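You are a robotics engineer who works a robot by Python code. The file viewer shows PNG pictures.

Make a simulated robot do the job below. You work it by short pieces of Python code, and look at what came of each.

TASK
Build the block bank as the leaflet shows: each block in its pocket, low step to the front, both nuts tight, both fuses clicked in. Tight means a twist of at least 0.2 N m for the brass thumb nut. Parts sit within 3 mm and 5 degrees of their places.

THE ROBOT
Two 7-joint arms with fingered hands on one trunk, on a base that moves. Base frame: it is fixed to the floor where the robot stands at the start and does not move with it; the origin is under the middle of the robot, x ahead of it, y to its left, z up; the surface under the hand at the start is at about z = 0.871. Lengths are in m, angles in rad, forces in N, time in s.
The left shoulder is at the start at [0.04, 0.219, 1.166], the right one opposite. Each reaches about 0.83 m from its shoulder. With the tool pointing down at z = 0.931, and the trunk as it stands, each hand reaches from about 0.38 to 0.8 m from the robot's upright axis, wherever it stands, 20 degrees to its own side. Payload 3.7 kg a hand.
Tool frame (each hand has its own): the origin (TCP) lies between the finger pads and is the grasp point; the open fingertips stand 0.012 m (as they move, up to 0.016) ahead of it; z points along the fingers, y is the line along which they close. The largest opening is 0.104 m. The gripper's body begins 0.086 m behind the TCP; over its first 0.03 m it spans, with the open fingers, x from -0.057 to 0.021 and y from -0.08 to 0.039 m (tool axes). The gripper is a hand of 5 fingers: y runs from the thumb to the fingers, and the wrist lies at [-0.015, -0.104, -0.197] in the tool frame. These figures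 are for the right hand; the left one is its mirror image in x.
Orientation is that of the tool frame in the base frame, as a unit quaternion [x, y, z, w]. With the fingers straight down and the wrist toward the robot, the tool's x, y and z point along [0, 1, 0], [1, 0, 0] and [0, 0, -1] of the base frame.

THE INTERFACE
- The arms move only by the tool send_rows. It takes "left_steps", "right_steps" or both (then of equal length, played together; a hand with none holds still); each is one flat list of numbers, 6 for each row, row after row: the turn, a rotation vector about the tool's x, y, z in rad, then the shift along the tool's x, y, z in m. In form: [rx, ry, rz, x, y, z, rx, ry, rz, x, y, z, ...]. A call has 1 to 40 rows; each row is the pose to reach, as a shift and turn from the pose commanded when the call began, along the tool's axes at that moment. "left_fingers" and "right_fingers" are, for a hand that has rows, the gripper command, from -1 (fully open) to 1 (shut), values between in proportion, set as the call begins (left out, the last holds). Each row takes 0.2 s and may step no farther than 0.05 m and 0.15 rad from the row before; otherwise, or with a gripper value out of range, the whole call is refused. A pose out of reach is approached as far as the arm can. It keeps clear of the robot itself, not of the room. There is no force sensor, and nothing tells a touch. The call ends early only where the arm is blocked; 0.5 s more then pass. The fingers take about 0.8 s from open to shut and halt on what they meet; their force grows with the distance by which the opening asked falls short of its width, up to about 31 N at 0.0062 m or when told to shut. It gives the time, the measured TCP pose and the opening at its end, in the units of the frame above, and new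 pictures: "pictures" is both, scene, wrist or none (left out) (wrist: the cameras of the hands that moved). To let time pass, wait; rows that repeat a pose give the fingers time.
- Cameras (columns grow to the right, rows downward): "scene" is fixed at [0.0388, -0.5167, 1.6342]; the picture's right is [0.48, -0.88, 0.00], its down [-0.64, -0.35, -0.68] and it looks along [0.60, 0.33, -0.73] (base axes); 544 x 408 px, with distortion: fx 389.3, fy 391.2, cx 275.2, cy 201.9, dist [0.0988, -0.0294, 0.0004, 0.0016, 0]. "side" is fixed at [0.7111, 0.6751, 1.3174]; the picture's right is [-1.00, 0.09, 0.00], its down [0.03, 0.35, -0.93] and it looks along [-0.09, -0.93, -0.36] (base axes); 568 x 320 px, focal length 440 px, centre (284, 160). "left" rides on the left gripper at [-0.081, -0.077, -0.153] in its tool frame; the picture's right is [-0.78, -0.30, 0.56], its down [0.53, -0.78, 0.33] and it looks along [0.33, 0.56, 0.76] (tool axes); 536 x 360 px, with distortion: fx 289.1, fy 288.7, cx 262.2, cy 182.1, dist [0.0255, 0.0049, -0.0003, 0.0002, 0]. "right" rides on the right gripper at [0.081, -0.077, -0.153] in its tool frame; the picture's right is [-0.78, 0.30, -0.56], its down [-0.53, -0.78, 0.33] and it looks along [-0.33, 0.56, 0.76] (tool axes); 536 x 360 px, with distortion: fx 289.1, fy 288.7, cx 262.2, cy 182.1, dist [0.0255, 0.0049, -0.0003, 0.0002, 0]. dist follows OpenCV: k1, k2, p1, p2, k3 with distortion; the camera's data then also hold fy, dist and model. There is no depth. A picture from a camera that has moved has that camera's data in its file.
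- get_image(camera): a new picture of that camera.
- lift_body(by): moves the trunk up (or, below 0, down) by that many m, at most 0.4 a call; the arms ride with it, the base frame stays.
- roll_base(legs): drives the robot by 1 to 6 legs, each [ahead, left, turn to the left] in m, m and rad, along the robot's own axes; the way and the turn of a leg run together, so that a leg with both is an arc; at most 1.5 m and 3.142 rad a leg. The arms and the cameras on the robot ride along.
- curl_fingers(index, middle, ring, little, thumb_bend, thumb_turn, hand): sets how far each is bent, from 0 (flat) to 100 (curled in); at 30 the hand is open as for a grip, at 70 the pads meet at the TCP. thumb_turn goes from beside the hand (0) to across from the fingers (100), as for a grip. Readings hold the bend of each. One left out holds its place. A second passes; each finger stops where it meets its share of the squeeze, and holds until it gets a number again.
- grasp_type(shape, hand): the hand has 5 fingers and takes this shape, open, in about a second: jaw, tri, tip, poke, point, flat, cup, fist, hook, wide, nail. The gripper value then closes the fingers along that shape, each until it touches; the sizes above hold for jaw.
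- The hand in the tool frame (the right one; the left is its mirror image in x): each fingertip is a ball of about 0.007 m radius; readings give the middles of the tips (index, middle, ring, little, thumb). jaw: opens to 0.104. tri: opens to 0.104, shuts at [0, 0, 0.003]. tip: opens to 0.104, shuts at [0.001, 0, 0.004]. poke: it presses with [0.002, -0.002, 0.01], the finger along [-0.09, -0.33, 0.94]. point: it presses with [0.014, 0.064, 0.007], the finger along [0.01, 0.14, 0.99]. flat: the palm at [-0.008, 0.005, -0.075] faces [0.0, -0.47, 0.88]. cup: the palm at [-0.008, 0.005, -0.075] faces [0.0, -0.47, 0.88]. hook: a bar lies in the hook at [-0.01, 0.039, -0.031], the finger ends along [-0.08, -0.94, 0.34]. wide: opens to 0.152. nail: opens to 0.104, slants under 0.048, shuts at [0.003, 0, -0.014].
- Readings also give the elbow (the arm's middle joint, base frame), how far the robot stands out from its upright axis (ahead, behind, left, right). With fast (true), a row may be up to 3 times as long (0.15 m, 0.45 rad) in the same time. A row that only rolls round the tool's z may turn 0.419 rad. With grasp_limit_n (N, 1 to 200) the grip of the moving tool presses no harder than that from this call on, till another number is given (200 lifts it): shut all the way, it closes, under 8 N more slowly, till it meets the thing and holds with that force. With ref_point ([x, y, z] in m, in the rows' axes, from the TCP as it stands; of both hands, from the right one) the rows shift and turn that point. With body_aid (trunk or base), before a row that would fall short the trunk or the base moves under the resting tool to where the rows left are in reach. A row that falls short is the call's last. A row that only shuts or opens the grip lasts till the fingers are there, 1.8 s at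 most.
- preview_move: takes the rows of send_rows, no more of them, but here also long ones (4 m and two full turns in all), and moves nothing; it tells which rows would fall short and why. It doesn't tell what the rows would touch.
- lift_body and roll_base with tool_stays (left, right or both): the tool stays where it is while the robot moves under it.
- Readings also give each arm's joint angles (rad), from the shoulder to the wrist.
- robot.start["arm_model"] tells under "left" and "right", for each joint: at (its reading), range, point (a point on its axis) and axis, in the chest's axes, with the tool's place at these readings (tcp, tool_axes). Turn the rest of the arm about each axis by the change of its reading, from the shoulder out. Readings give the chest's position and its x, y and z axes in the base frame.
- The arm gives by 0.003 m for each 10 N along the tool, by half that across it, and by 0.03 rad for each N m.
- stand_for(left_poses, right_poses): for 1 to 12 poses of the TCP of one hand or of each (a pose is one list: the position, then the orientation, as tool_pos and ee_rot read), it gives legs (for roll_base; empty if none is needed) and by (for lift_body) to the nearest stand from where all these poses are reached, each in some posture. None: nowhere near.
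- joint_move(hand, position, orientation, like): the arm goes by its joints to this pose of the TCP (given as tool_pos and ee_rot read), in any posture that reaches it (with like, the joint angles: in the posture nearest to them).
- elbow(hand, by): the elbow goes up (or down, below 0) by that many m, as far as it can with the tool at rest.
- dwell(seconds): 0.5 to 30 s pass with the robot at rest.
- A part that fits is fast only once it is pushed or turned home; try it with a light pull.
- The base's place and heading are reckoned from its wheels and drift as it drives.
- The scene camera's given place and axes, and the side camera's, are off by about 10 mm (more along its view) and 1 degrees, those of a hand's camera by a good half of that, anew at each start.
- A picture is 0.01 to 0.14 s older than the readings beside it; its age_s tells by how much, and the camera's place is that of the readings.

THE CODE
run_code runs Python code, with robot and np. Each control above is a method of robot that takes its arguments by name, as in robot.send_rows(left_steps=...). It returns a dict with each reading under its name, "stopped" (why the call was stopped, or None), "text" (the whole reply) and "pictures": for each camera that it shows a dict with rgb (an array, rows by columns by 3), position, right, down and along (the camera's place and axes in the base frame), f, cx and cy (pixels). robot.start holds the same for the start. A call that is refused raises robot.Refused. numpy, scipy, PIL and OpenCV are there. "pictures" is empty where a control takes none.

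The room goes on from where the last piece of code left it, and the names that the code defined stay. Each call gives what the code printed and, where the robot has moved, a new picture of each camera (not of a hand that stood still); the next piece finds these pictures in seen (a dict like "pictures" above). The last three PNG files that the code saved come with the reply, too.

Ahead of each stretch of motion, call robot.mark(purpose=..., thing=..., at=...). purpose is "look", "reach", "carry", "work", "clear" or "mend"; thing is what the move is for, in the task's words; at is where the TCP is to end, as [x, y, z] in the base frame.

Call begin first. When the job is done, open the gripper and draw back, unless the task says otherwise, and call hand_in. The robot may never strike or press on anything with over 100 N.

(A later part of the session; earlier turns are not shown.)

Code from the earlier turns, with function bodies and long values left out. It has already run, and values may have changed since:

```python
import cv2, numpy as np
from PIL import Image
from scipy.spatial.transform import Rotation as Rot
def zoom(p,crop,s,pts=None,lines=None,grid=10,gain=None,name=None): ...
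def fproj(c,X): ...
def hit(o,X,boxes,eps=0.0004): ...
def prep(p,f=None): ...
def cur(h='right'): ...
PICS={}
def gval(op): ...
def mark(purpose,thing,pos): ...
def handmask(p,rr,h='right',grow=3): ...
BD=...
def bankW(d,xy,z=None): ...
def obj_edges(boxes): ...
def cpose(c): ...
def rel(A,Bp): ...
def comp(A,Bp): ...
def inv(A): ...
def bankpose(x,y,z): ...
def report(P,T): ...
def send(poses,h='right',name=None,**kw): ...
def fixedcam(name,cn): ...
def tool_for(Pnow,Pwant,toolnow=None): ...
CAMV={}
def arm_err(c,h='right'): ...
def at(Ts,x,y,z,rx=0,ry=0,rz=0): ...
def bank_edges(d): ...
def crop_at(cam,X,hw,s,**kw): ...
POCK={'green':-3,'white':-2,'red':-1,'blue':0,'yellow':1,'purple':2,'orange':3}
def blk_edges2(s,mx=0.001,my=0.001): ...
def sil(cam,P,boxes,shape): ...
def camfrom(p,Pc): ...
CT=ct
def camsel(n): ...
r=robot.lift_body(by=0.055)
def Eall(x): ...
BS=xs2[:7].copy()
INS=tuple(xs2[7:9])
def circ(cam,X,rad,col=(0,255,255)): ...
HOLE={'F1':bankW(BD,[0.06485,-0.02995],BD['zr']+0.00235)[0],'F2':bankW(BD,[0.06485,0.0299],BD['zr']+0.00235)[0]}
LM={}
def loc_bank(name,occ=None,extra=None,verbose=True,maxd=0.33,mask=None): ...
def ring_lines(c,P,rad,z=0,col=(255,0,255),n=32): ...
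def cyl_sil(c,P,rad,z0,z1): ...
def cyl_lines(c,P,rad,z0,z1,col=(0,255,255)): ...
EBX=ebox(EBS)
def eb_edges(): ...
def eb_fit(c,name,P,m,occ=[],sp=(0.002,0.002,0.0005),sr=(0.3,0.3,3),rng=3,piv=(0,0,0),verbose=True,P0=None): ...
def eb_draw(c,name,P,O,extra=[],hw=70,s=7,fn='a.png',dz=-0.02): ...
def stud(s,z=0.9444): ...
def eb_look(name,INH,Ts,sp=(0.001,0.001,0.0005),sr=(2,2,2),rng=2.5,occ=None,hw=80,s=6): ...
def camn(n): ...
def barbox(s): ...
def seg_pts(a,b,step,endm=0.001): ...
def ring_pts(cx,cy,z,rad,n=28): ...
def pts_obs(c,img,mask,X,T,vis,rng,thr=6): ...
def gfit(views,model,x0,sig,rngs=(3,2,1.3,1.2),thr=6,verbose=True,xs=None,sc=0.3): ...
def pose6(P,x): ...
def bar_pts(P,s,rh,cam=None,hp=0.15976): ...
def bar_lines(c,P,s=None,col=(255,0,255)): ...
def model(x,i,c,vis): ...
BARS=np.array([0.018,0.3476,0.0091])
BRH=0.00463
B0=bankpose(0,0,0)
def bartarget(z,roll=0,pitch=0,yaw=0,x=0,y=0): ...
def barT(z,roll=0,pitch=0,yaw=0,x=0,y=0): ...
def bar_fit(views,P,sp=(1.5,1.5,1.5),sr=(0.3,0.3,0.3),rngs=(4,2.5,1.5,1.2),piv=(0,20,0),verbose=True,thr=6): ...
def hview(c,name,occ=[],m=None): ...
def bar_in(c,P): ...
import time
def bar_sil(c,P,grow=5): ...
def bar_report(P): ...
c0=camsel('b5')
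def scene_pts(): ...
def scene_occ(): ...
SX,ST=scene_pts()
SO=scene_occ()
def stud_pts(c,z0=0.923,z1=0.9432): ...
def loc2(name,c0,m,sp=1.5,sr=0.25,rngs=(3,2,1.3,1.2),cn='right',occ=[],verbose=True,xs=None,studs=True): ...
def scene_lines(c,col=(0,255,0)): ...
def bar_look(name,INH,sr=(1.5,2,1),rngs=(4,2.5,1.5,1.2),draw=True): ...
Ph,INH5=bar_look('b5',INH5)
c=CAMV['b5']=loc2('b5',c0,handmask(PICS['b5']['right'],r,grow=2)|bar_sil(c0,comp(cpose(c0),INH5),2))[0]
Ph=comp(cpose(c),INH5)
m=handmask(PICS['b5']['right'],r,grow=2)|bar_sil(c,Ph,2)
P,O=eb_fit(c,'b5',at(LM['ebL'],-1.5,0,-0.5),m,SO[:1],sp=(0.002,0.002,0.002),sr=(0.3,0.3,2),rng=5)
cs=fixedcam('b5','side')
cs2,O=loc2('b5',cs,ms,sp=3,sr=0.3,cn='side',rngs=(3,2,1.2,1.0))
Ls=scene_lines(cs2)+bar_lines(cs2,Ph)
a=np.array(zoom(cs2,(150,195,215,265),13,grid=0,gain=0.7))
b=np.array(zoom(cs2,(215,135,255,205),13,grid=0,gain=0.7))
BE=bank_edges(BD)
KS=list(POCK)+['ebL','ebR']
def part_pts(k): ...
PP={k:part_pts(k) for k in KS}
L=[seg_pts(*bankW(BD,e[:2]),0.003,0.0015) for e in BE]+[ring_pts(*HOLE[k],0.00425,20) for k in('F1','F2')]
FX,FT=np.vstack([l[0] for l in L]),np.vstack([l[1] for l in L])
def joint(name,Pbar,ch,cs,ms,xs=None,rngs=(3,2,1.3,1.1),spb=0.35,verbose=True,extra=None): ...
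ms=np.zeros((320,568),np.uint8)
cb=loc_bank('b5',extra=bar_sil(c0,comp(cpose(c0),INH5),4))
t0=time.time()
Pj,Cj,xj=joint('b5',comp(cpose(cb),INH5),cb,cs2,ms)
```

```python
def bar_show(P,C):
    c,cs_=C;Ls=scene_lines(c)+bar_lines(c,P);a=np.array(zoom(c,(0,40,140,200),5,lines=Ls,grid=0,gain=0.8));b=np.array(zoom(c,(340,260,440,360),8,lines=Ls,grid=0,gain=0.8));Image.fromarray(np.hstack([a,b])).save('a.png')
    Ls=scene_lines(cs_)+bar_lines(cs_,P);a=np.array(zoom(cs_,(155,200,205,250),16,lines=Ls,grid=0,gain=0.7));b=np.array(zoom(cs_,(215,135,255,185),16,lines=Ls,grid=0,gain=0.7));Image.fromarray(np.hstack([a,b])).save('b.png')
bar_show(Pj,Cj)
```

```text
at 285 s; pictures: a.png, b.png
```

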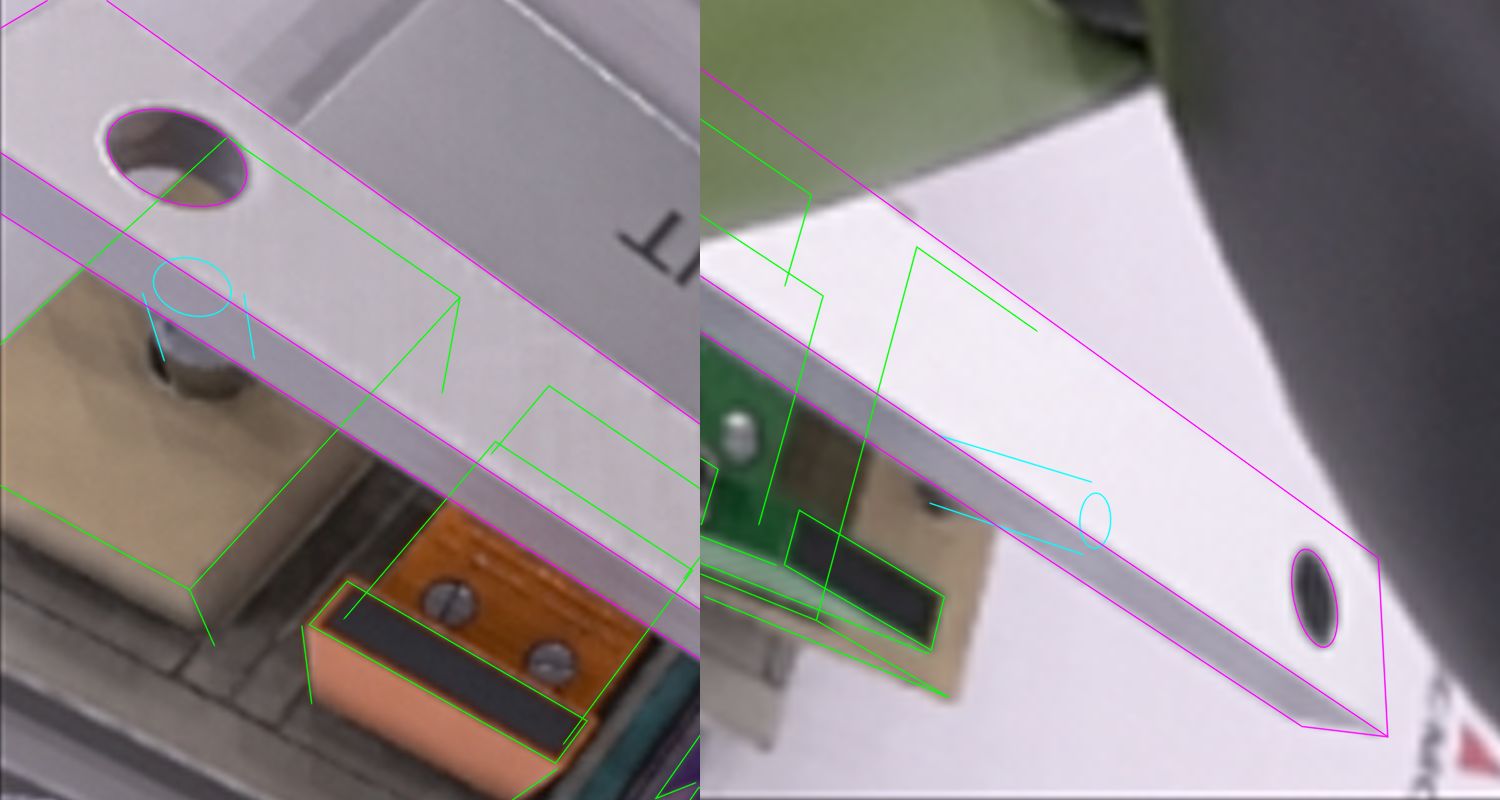

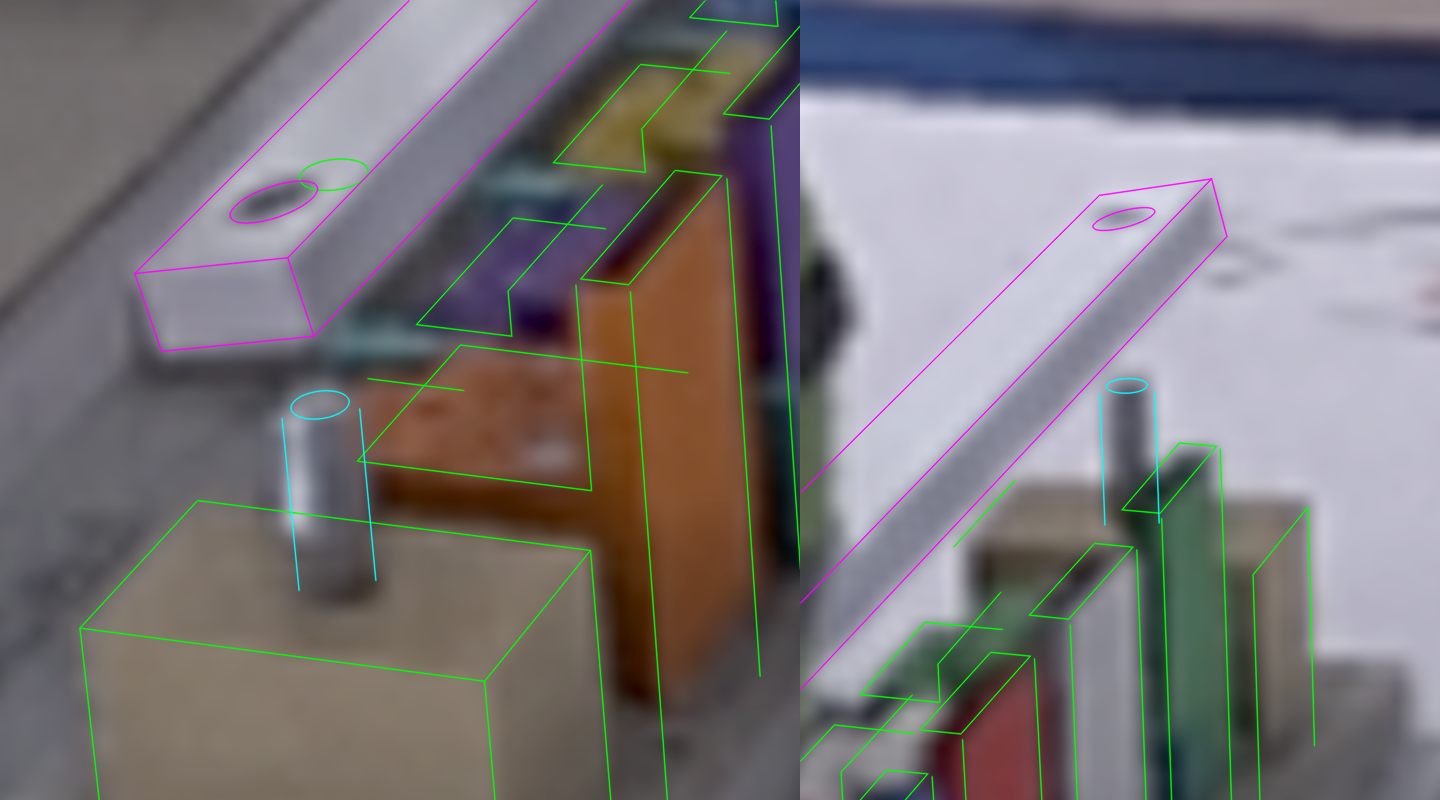

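```python
def barLR(zl,zr,roll,xl=0,xr=0,y=0): return barT((zl+zr)/2,roll,np.degrees((zl-zr)/319.5),-np.degrees((xl-xr)/319.5),(xl+xr)/2,y)
bar_report(barLR(3,4,14,0.5,-0.5))
CAMV['b5']=Cj[0];CS5=Cj[1];INH=rel(cpose(Cj[0]),Pj);e=arm_err(Cj[0]);Pn=(Pj[0]-0.2*e,Pj[1])
send([tool_for(Pn,w_) for w_ in[barLR(12,13.5,13.5,0.2,-1.2,0.4),barLR(7,8,14),barLR(4.5,5,14),barLR(3,3.5,14)]],name='b6')
def bar_look2(name,INH,prev_,xs=None):
    c0=camsel(name);d=comp(cpose(CAMV[prev_]),inv(cpose(camsel(prev_))));c0=camfrom(c0,comp(d,cpose(c0)))
    P,O=bar_fit([hview(c0,name)],comp(cpose(c0),INH),sp=(1,1,0.4),sr=(1.5,2,1),rngs=(4,2.5,1.5,1.2),verbose=False)
    x0=np.r_[np.zeros(18),xj[18:]]
    P,C,x=joint(name,P,c0,dict(CS5,rgb=PICS[name]['side']['rgb']),ms,xs=x0);CAMV[name]=C[0];bar_in(C[0],P);print('arm err',np.round(arm_err(C[0])*1000,2));print(np.round(x[18:].reshape(-1,4)[2:5],2).tolist());bar_show(P,C)
    return P,rel(cpose(C[0]),P)
Ph,INH=bar_look2('b6',INH,'b5')
```

```text
L bottom [0.5  0.02 3.  ] R bottom [-0.5  -0.02  4.  ] yaw,pitch,roll [-0.18 -0.18 14.  ]
t 286.5 rows 4 W [0.7911 0.1249 0.9575] err mm [0.4 0.1 0.2] deg [ 0.1  -0.06 -0.24] gap 0.0124 q [2.717, 0.86, 2.409, 1.593, 2.07, -0.379, 0.984] chest 1.2205
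gfit n [1045, 1248] mad [0.17, 0.21]
hand [ 1.08  0.17  0.91  0.04 -0.13 -0.09] side [-0.32  0.88  0.5   0.05  0.04 -0.05] bar sd [0.11 0.13 0.15 0.06 0.32 0.04]
L bottom [1.77 0.3  3.97] R bottom [0.43 0.27 3.74] yaw,pitch,roll [-0.24  0.04 13.44]
in tool [ 1.19 -0.24  4.45] [ 2.39  5.11 -0.1 ] [[0.0092, 0.0132, 0.004], [-0.0103, 0.0133, 0.004], [0.0003, -0.0141, 0.0033]]
arm err [0.27 0.44 0.3 ]
[[-0.16, 0.26, -0.26, -0.31], [-0.23, 0.28, -0.42, -0.28], [-0.2, 0.15, -0.42, -0.53]]
at 287 s; pictures: scene, right, side, a.png, b.png
```

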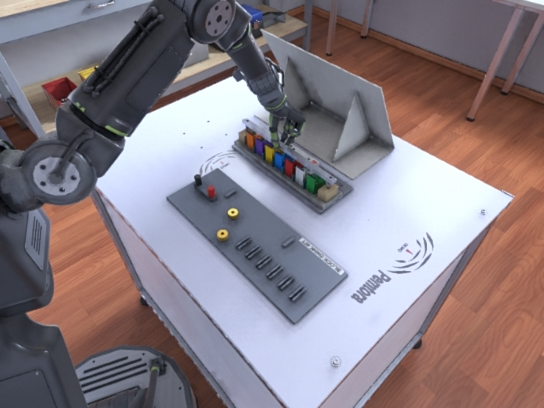

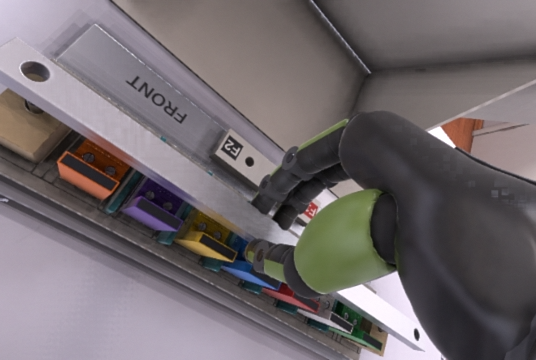

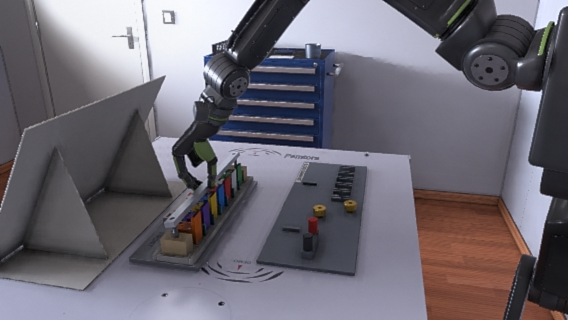

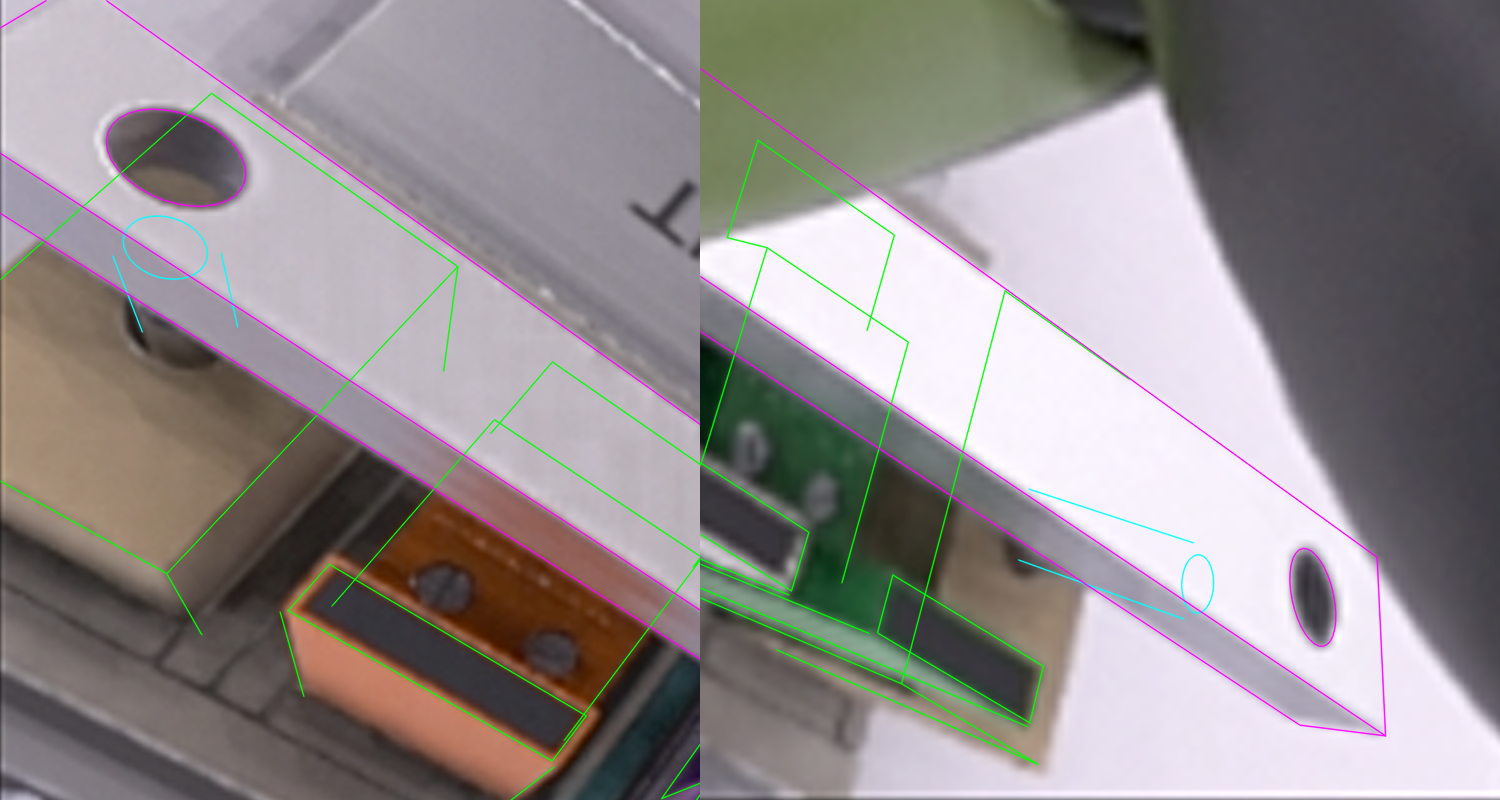

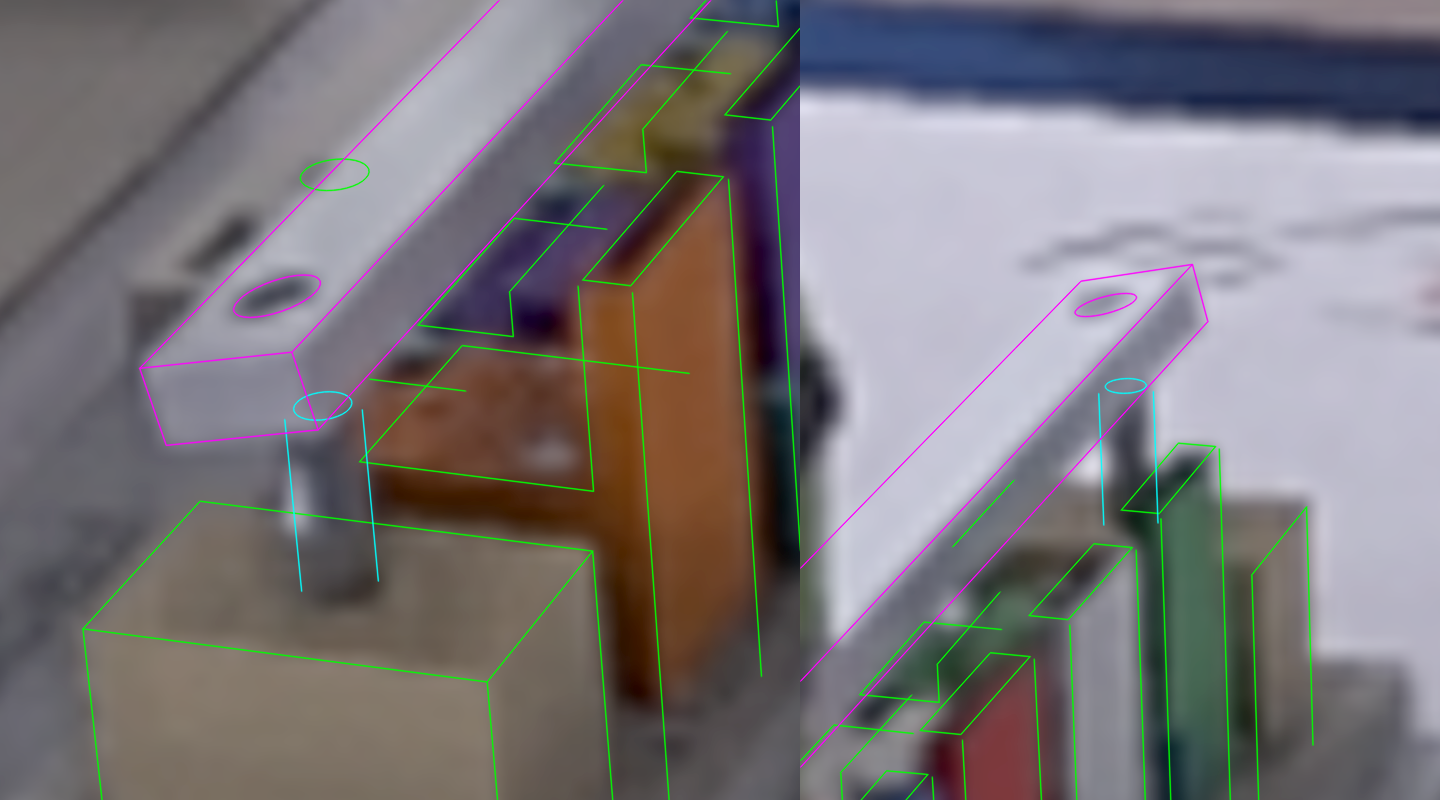

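```python
Pn=Ph
send([tool_for(Pn,w_) for w_ in[barLR(2.6,2.4,13.4,-0.1,0.0),barLR(1.2,1.1,13.4,-0.2,0),barLR(0,0,13.4,-0.2,0),barLR(-1.2,-1.2,13.2,-0.2,-0.1),barLR(-2.4,-2.4,13,-0.2,-0.2),barLR(-3.6,-3.6,12.6,-0.3,-0.3)]],name='b7')
Ph,INH=bar_look2('b7',INH,'b6')
```

```text
t 288.0 rows 6 W [0.7891 0.1241 0.9525] err mm [ 0.1 -0.4  2.6] deg [-0.06  0.25 -0.09] gap 0.012 q [2.681, 0.845, 2.4, 1.614, 2.049, -0.325, 1.023] chest 1.2205
gfit n [999, 1123] mad [0.17, 0.2]
hand [-0.49  0.06  0.46 -0.01  0.28  0.14] side [-0.38  0.66  0.5  -0.06  0.07 -0.1 ] bar sd [0.12 0.13 0.15 0.07 0.32 0.04]
L bottom [-0.53 -0.68 -2.54] R bottom [-1.33 -0.72 -1.8 ] yaw,pitch,roll [-0.14 -0.13 13.33]
in tool [ 0.78 -0.01  4.76] [2.7  5.15 0.24] [[0.008, 0.0131, 0.004], [-0.0091, 0.0132, 0.0036], [0.0003, -0.0141, 0.0033]]
arm err [-0.39  0.21  1.98]
[[-0.22, 0.21, -0.26, -0.15], [-0.54, 0.1, -0.36, -0.47], [-0.23, -0.01, -0.33, -0.51]]
at 288 s; pictures: scene, right, side, a.png, b.png
```

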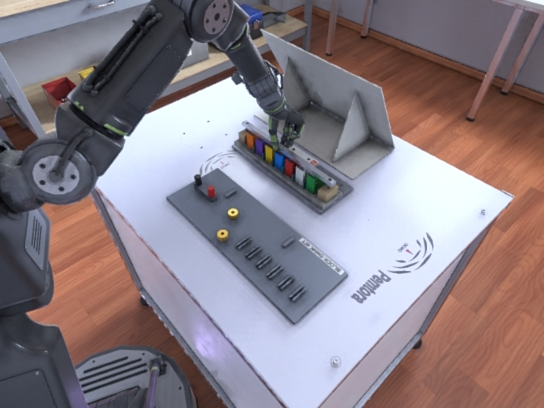

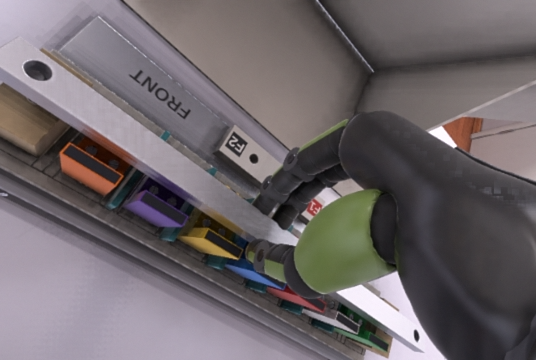

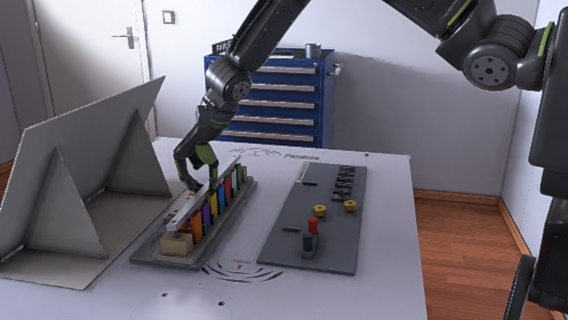

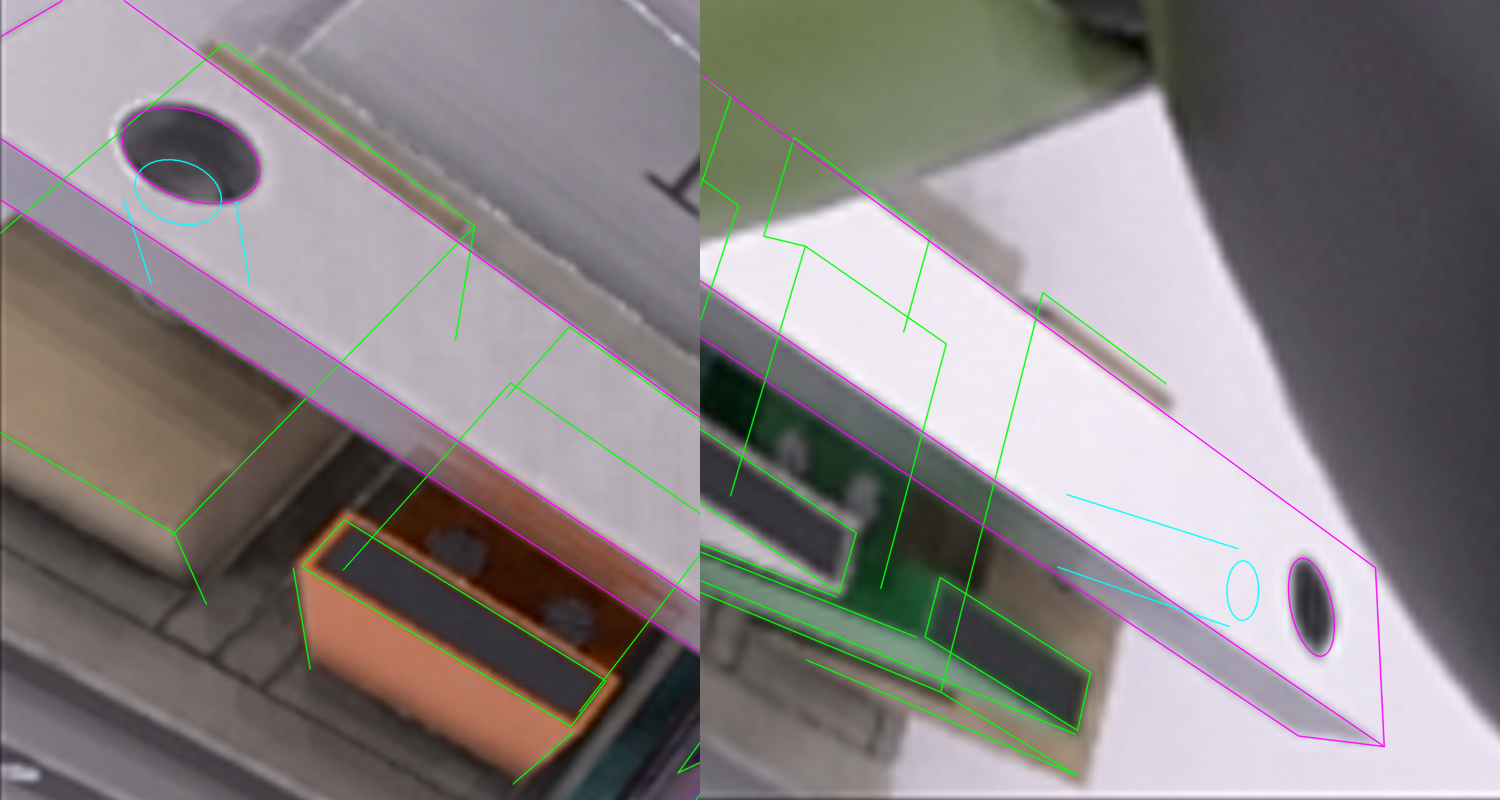

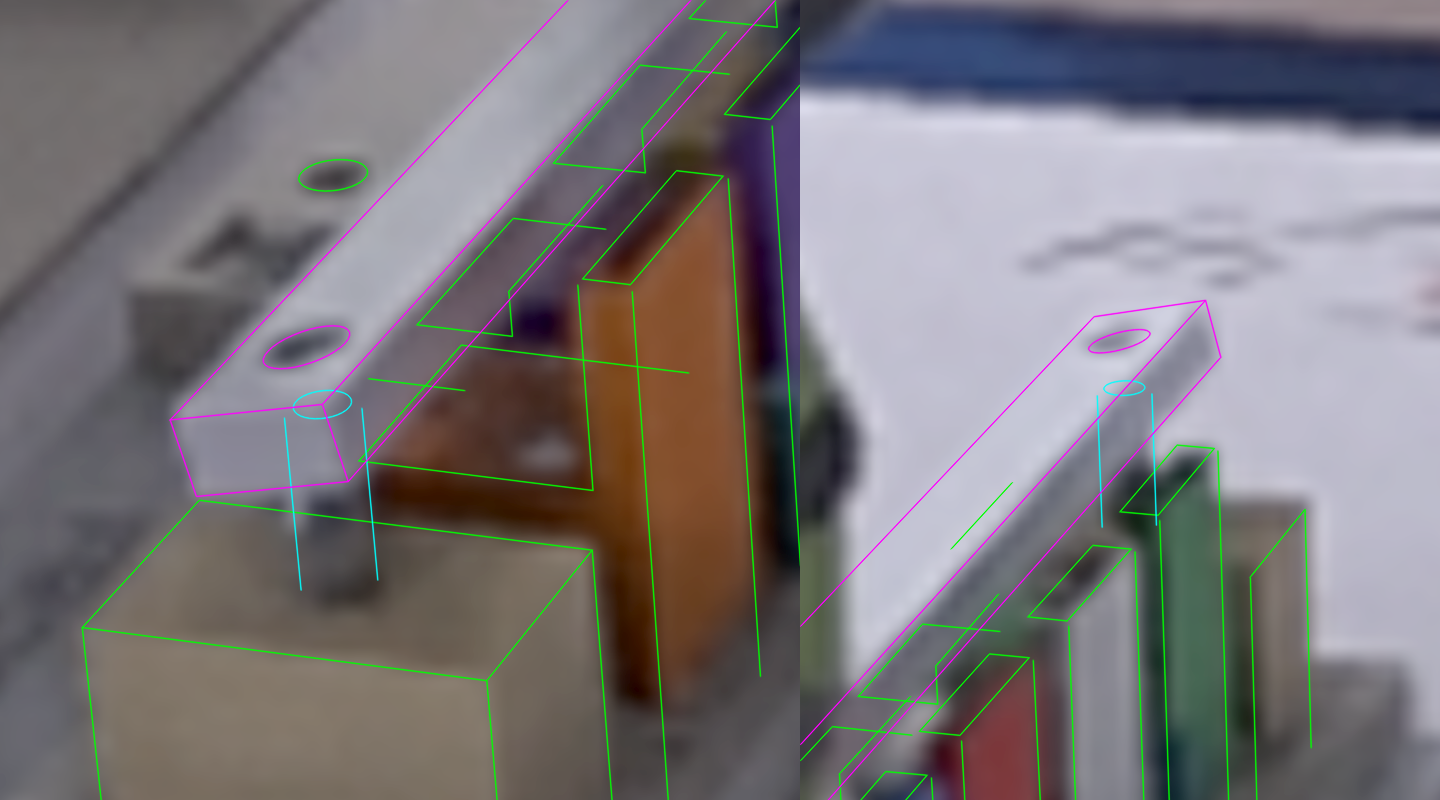

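```python
for n in['b6','b7']:
    T=comp(cpose(CAMV[n]),inv(CT));tp=np.array(PICS[n]['r']['right_fingertips'])[[0,1,4]]+[0.0007,-0.0005,0.0003]
    print(n,np.round(B0[1].inv().apply(T[0]+T[1].apply(tp)-B0[0])*1000,1))
c=CAMV['b7'];T=comp(cpose(c),inv(CT));Xt=T[0]+T[1].apply([0.001,-0.0146,0.0036])
a=np.array(zoom(c,(215,200,315,300),7,lines=scene_lines(c)+circ(c,Xt,0.008),grid=0,gain=0.6));b=np.array(zoom(c,(215,200,315,300),7,grid=0,gain=0.6));Image.fromarray(np.hstack([a,b])).save('a.png')
cs_=dict(CS5,rgb=PICS['b7']['side']['rgb']);a=np.array(zoom(cs_,(180,155,235,210),13,lines=scene_lines(cs_)+circ(cs_,Xt,0.008),grid=0,gain=0.6));b=np.array(zoom(cs_,(180,155,235,210),13,grid=0,gain=0.6));Image.fromarray(np.hstack([a,b])).save('b.png')
sc_=fixedcam('b7','scene');Image.fromarray(crop_at(sc_,Xt,30,14,grid=0,gain=0.7)).save('c.png')
```

```text
b6 [[ 14.9  29.1 949.8]
 [ 15.3   9.7 951.5]
 [-11.5  20.4 957.2]]
b7 [[ 12.5  27.5 944.2]
 [ 13.1  10.5 946.1]
 [-13.7  19.8 951.3]]
at 288 s; pictures: a.png, b.png, c.png
```

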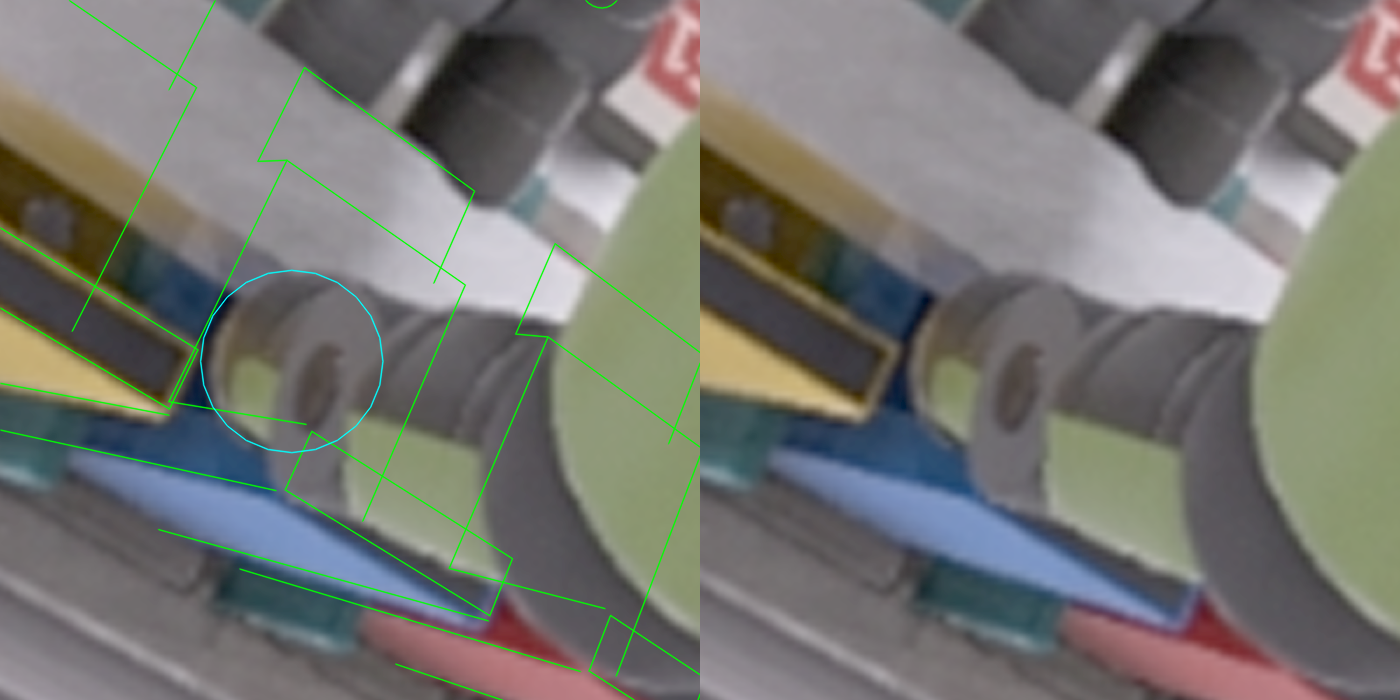

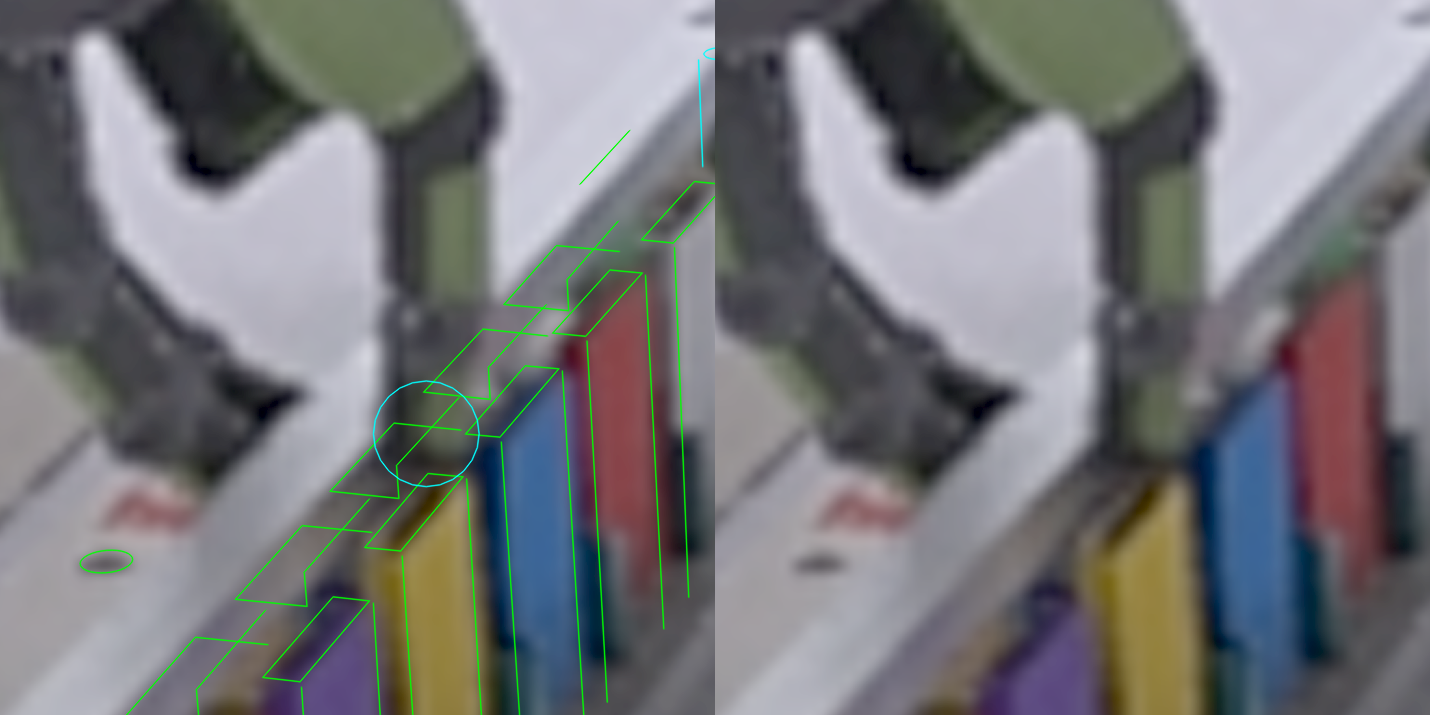

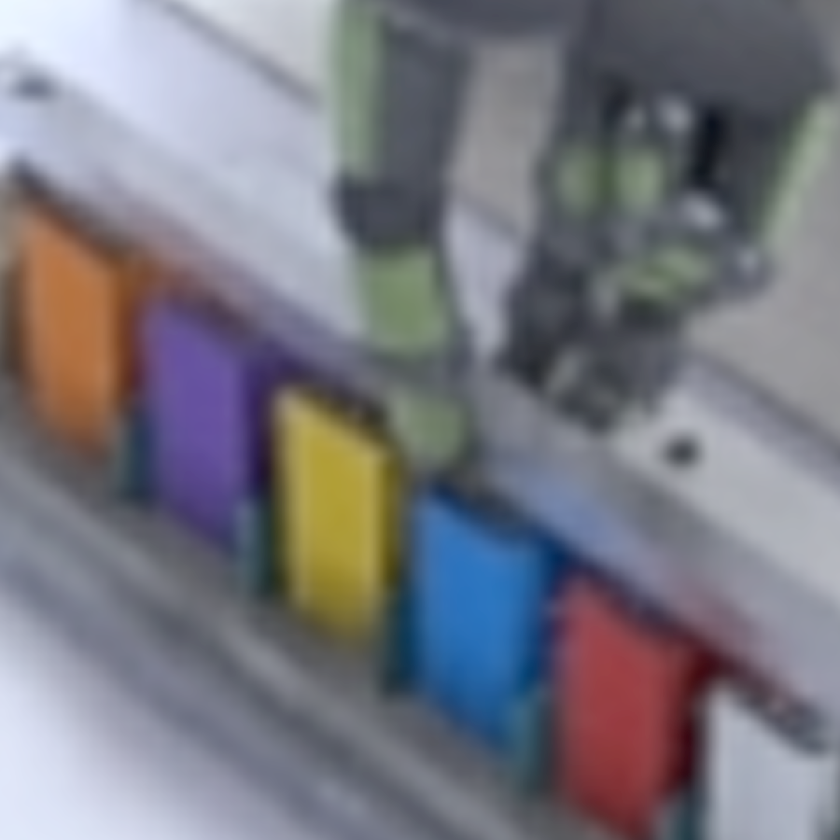

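```python
Pn=(Ph[0]-[0,0,0.0010],Ph[1])
send([tool_for(Pn,w_) for w_ in[barLR(-3.0,-2.6,13,0.0,-0.3,-0.2),barLR(-4.2,-4.0,12.3,-0.1,-0.1),barLR(-5.2,-5.2,11.6,-0.1,-0.1),barLR(-6,-6,11,-0.2,-0.2)]],name='b8')
Ph,INH=bar_look2('b8',INH,'b7')
T=comp(cpose(CAMV['b8']),inv(CT));tp=np.array(r['right_fingertips'])[[0,1,4]]+[0.0007,-0.0005,0.0003];print(np.round(B0[1].inv().apply(T[0]+T[1].apply(tp)-B0[0])*1000,1))
```

```text
t 289.1 rows 4 W [0.7875 0.1248 0.9482] err mm [-1.9 -0.5  1. ] deg [-0.17 -0.13 -0.17] gap 0.0119 q [2.588, 0.775, 2.374, 1.656, 2.023, -0.199, 1.136] chest 1.2205
gfit n [1000, 1150] mad [0.19, 0.2]
hand [-0.14 -0.18 -0.64 -0.01 -0.37 -0.03] side [-0.47  0.78  0.62 -0.05  0.09 -0.04] bar sd [0.11 0.13 0.15 0.06 0.32 0.04]
L bottom [-0.74 -0.27 -6.86] R bottom [-1.39 -0.3  -6.33] yaw,pitch,roll [-0.12 -0.09 10.21]
in tool [0.73 0.19 4.91] [2.47 5.13 0.31] [[0.008, 0.0131, 0.004], [-0.0091, 0.0132, 0.0036], [0.0003, -0.0141, 0.0033]]
arm err [-1.54 -0.01  0.54]
[[-0.29, 0.36, -0.41, -0.17], [-1.29, -0.33, -0.3, 0.17], [-0.44, 0.2, -0.3, -0.47]]
[[ 12.1  28.  940.7]
 [ 12.6  11.  942.6]
 [-14.5  20.2 946.4]]
at 289 s; pictures: scene, right, side, a.png, b.png
```

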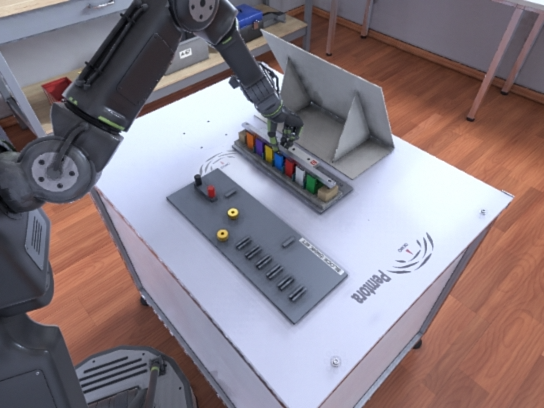

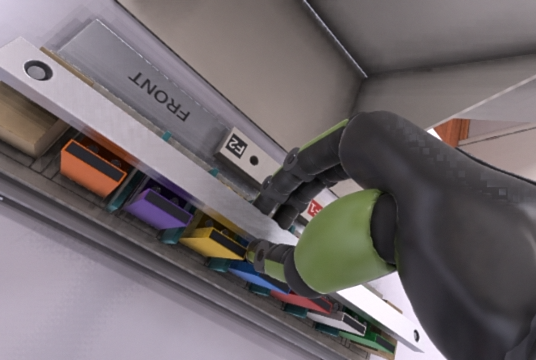

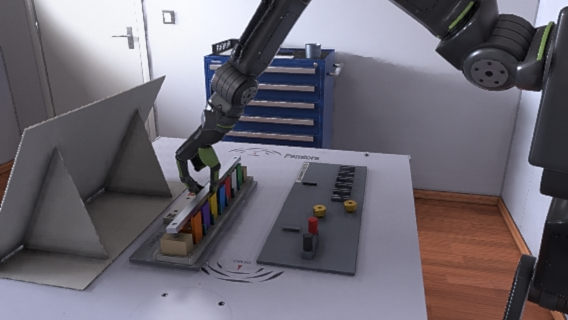

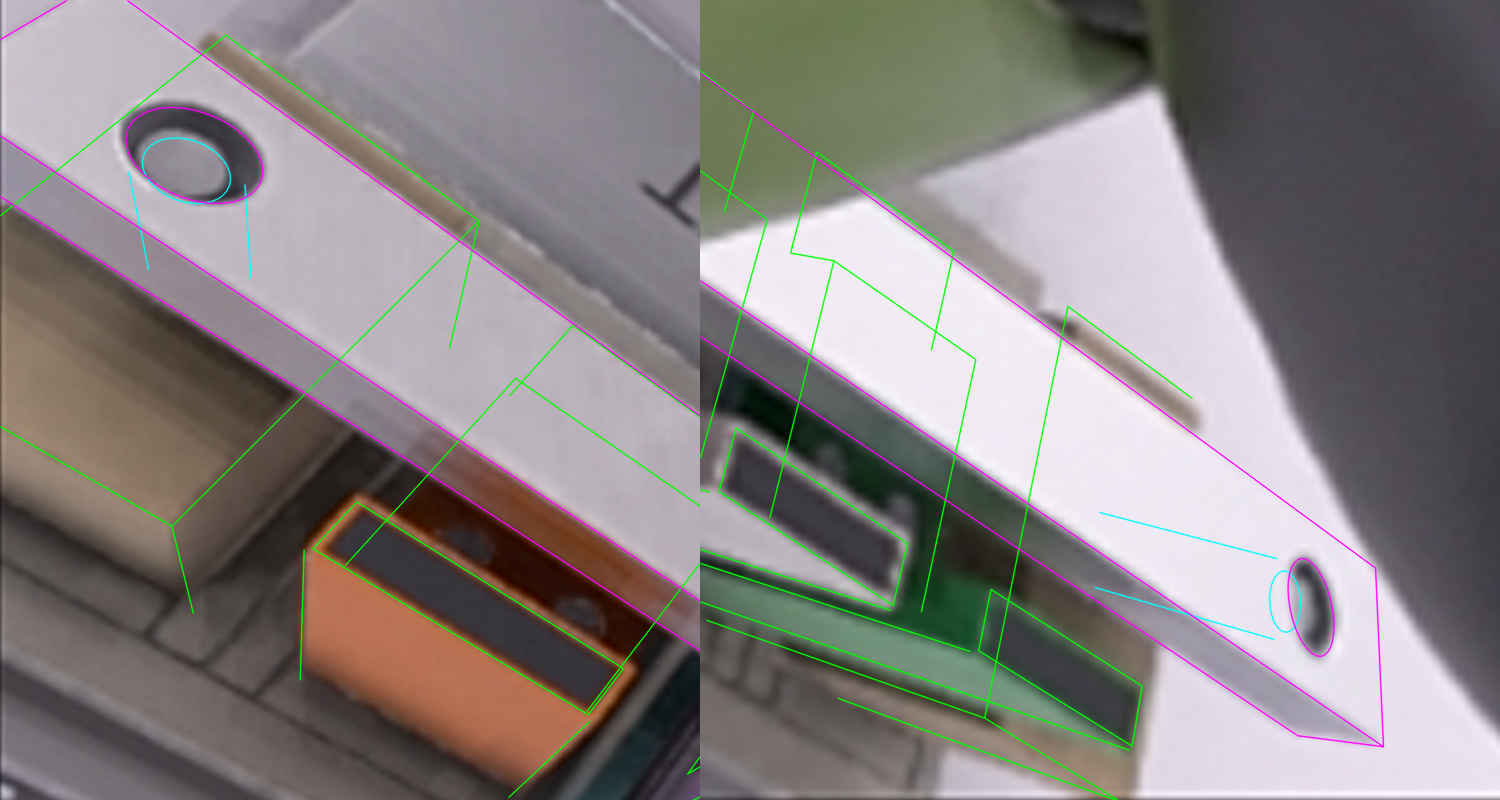

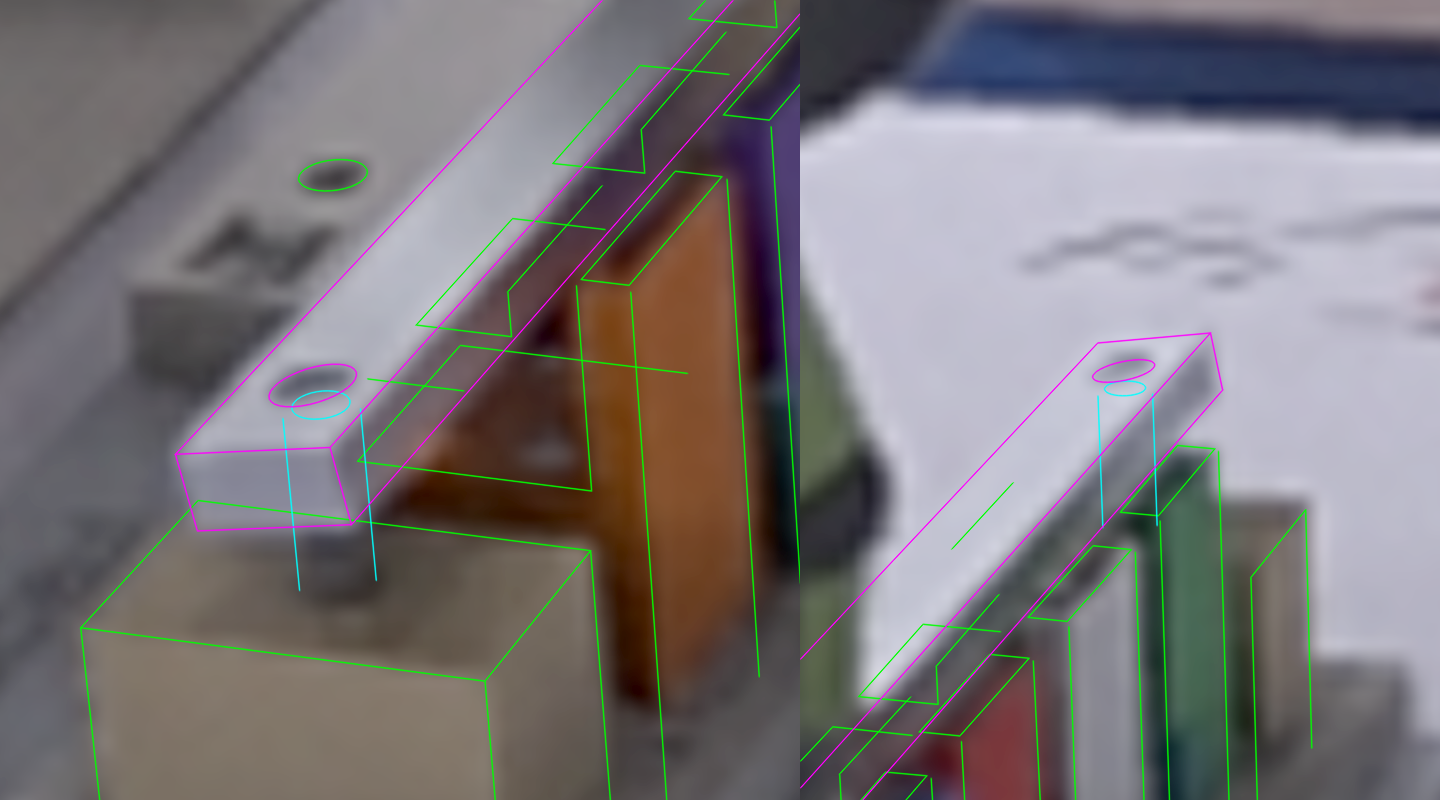

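```python
p0,R0=cur();mark('clear','bar',p0+[0.002,0,0.04])
send([(p0+[0.001,0,0.0008],R0)],fing=gval(0.0205),name='b9')
print(r['right_fingertips'])
c=camsel('b9');c['rgb']=PICS['b9']['right']['rgb'];zoom(c,(0,0,536,360),2.4,grid=0,gain=0.8,name='a.png')
zoom(PICS['b9']['side'],(140,140,270,270),8,grid=0,gain=0.7,name='b.png');
```

```text
t 289.8 rows 1 W [0.7896 0.1253 0.9468] err mm [-0.8  0.1 -1.2] deg [-0.17 -0.13 -0.17] gap 0.0175 q [2.592, 0.782, 2.379, 1.648, 2.025, -0.211, 1.127] chest 1.2205
[[0.008, 0.0158, 0.0037], [-0.009, 0.0163, 0.0043], [-0.0251, -0.0044, -0.066], [-0.036, -0.0062, -0.07], [-0.0001, -0.0173, 0.0025]]
at 290 s; pictures: scene, right, side, a.png, b.png
```

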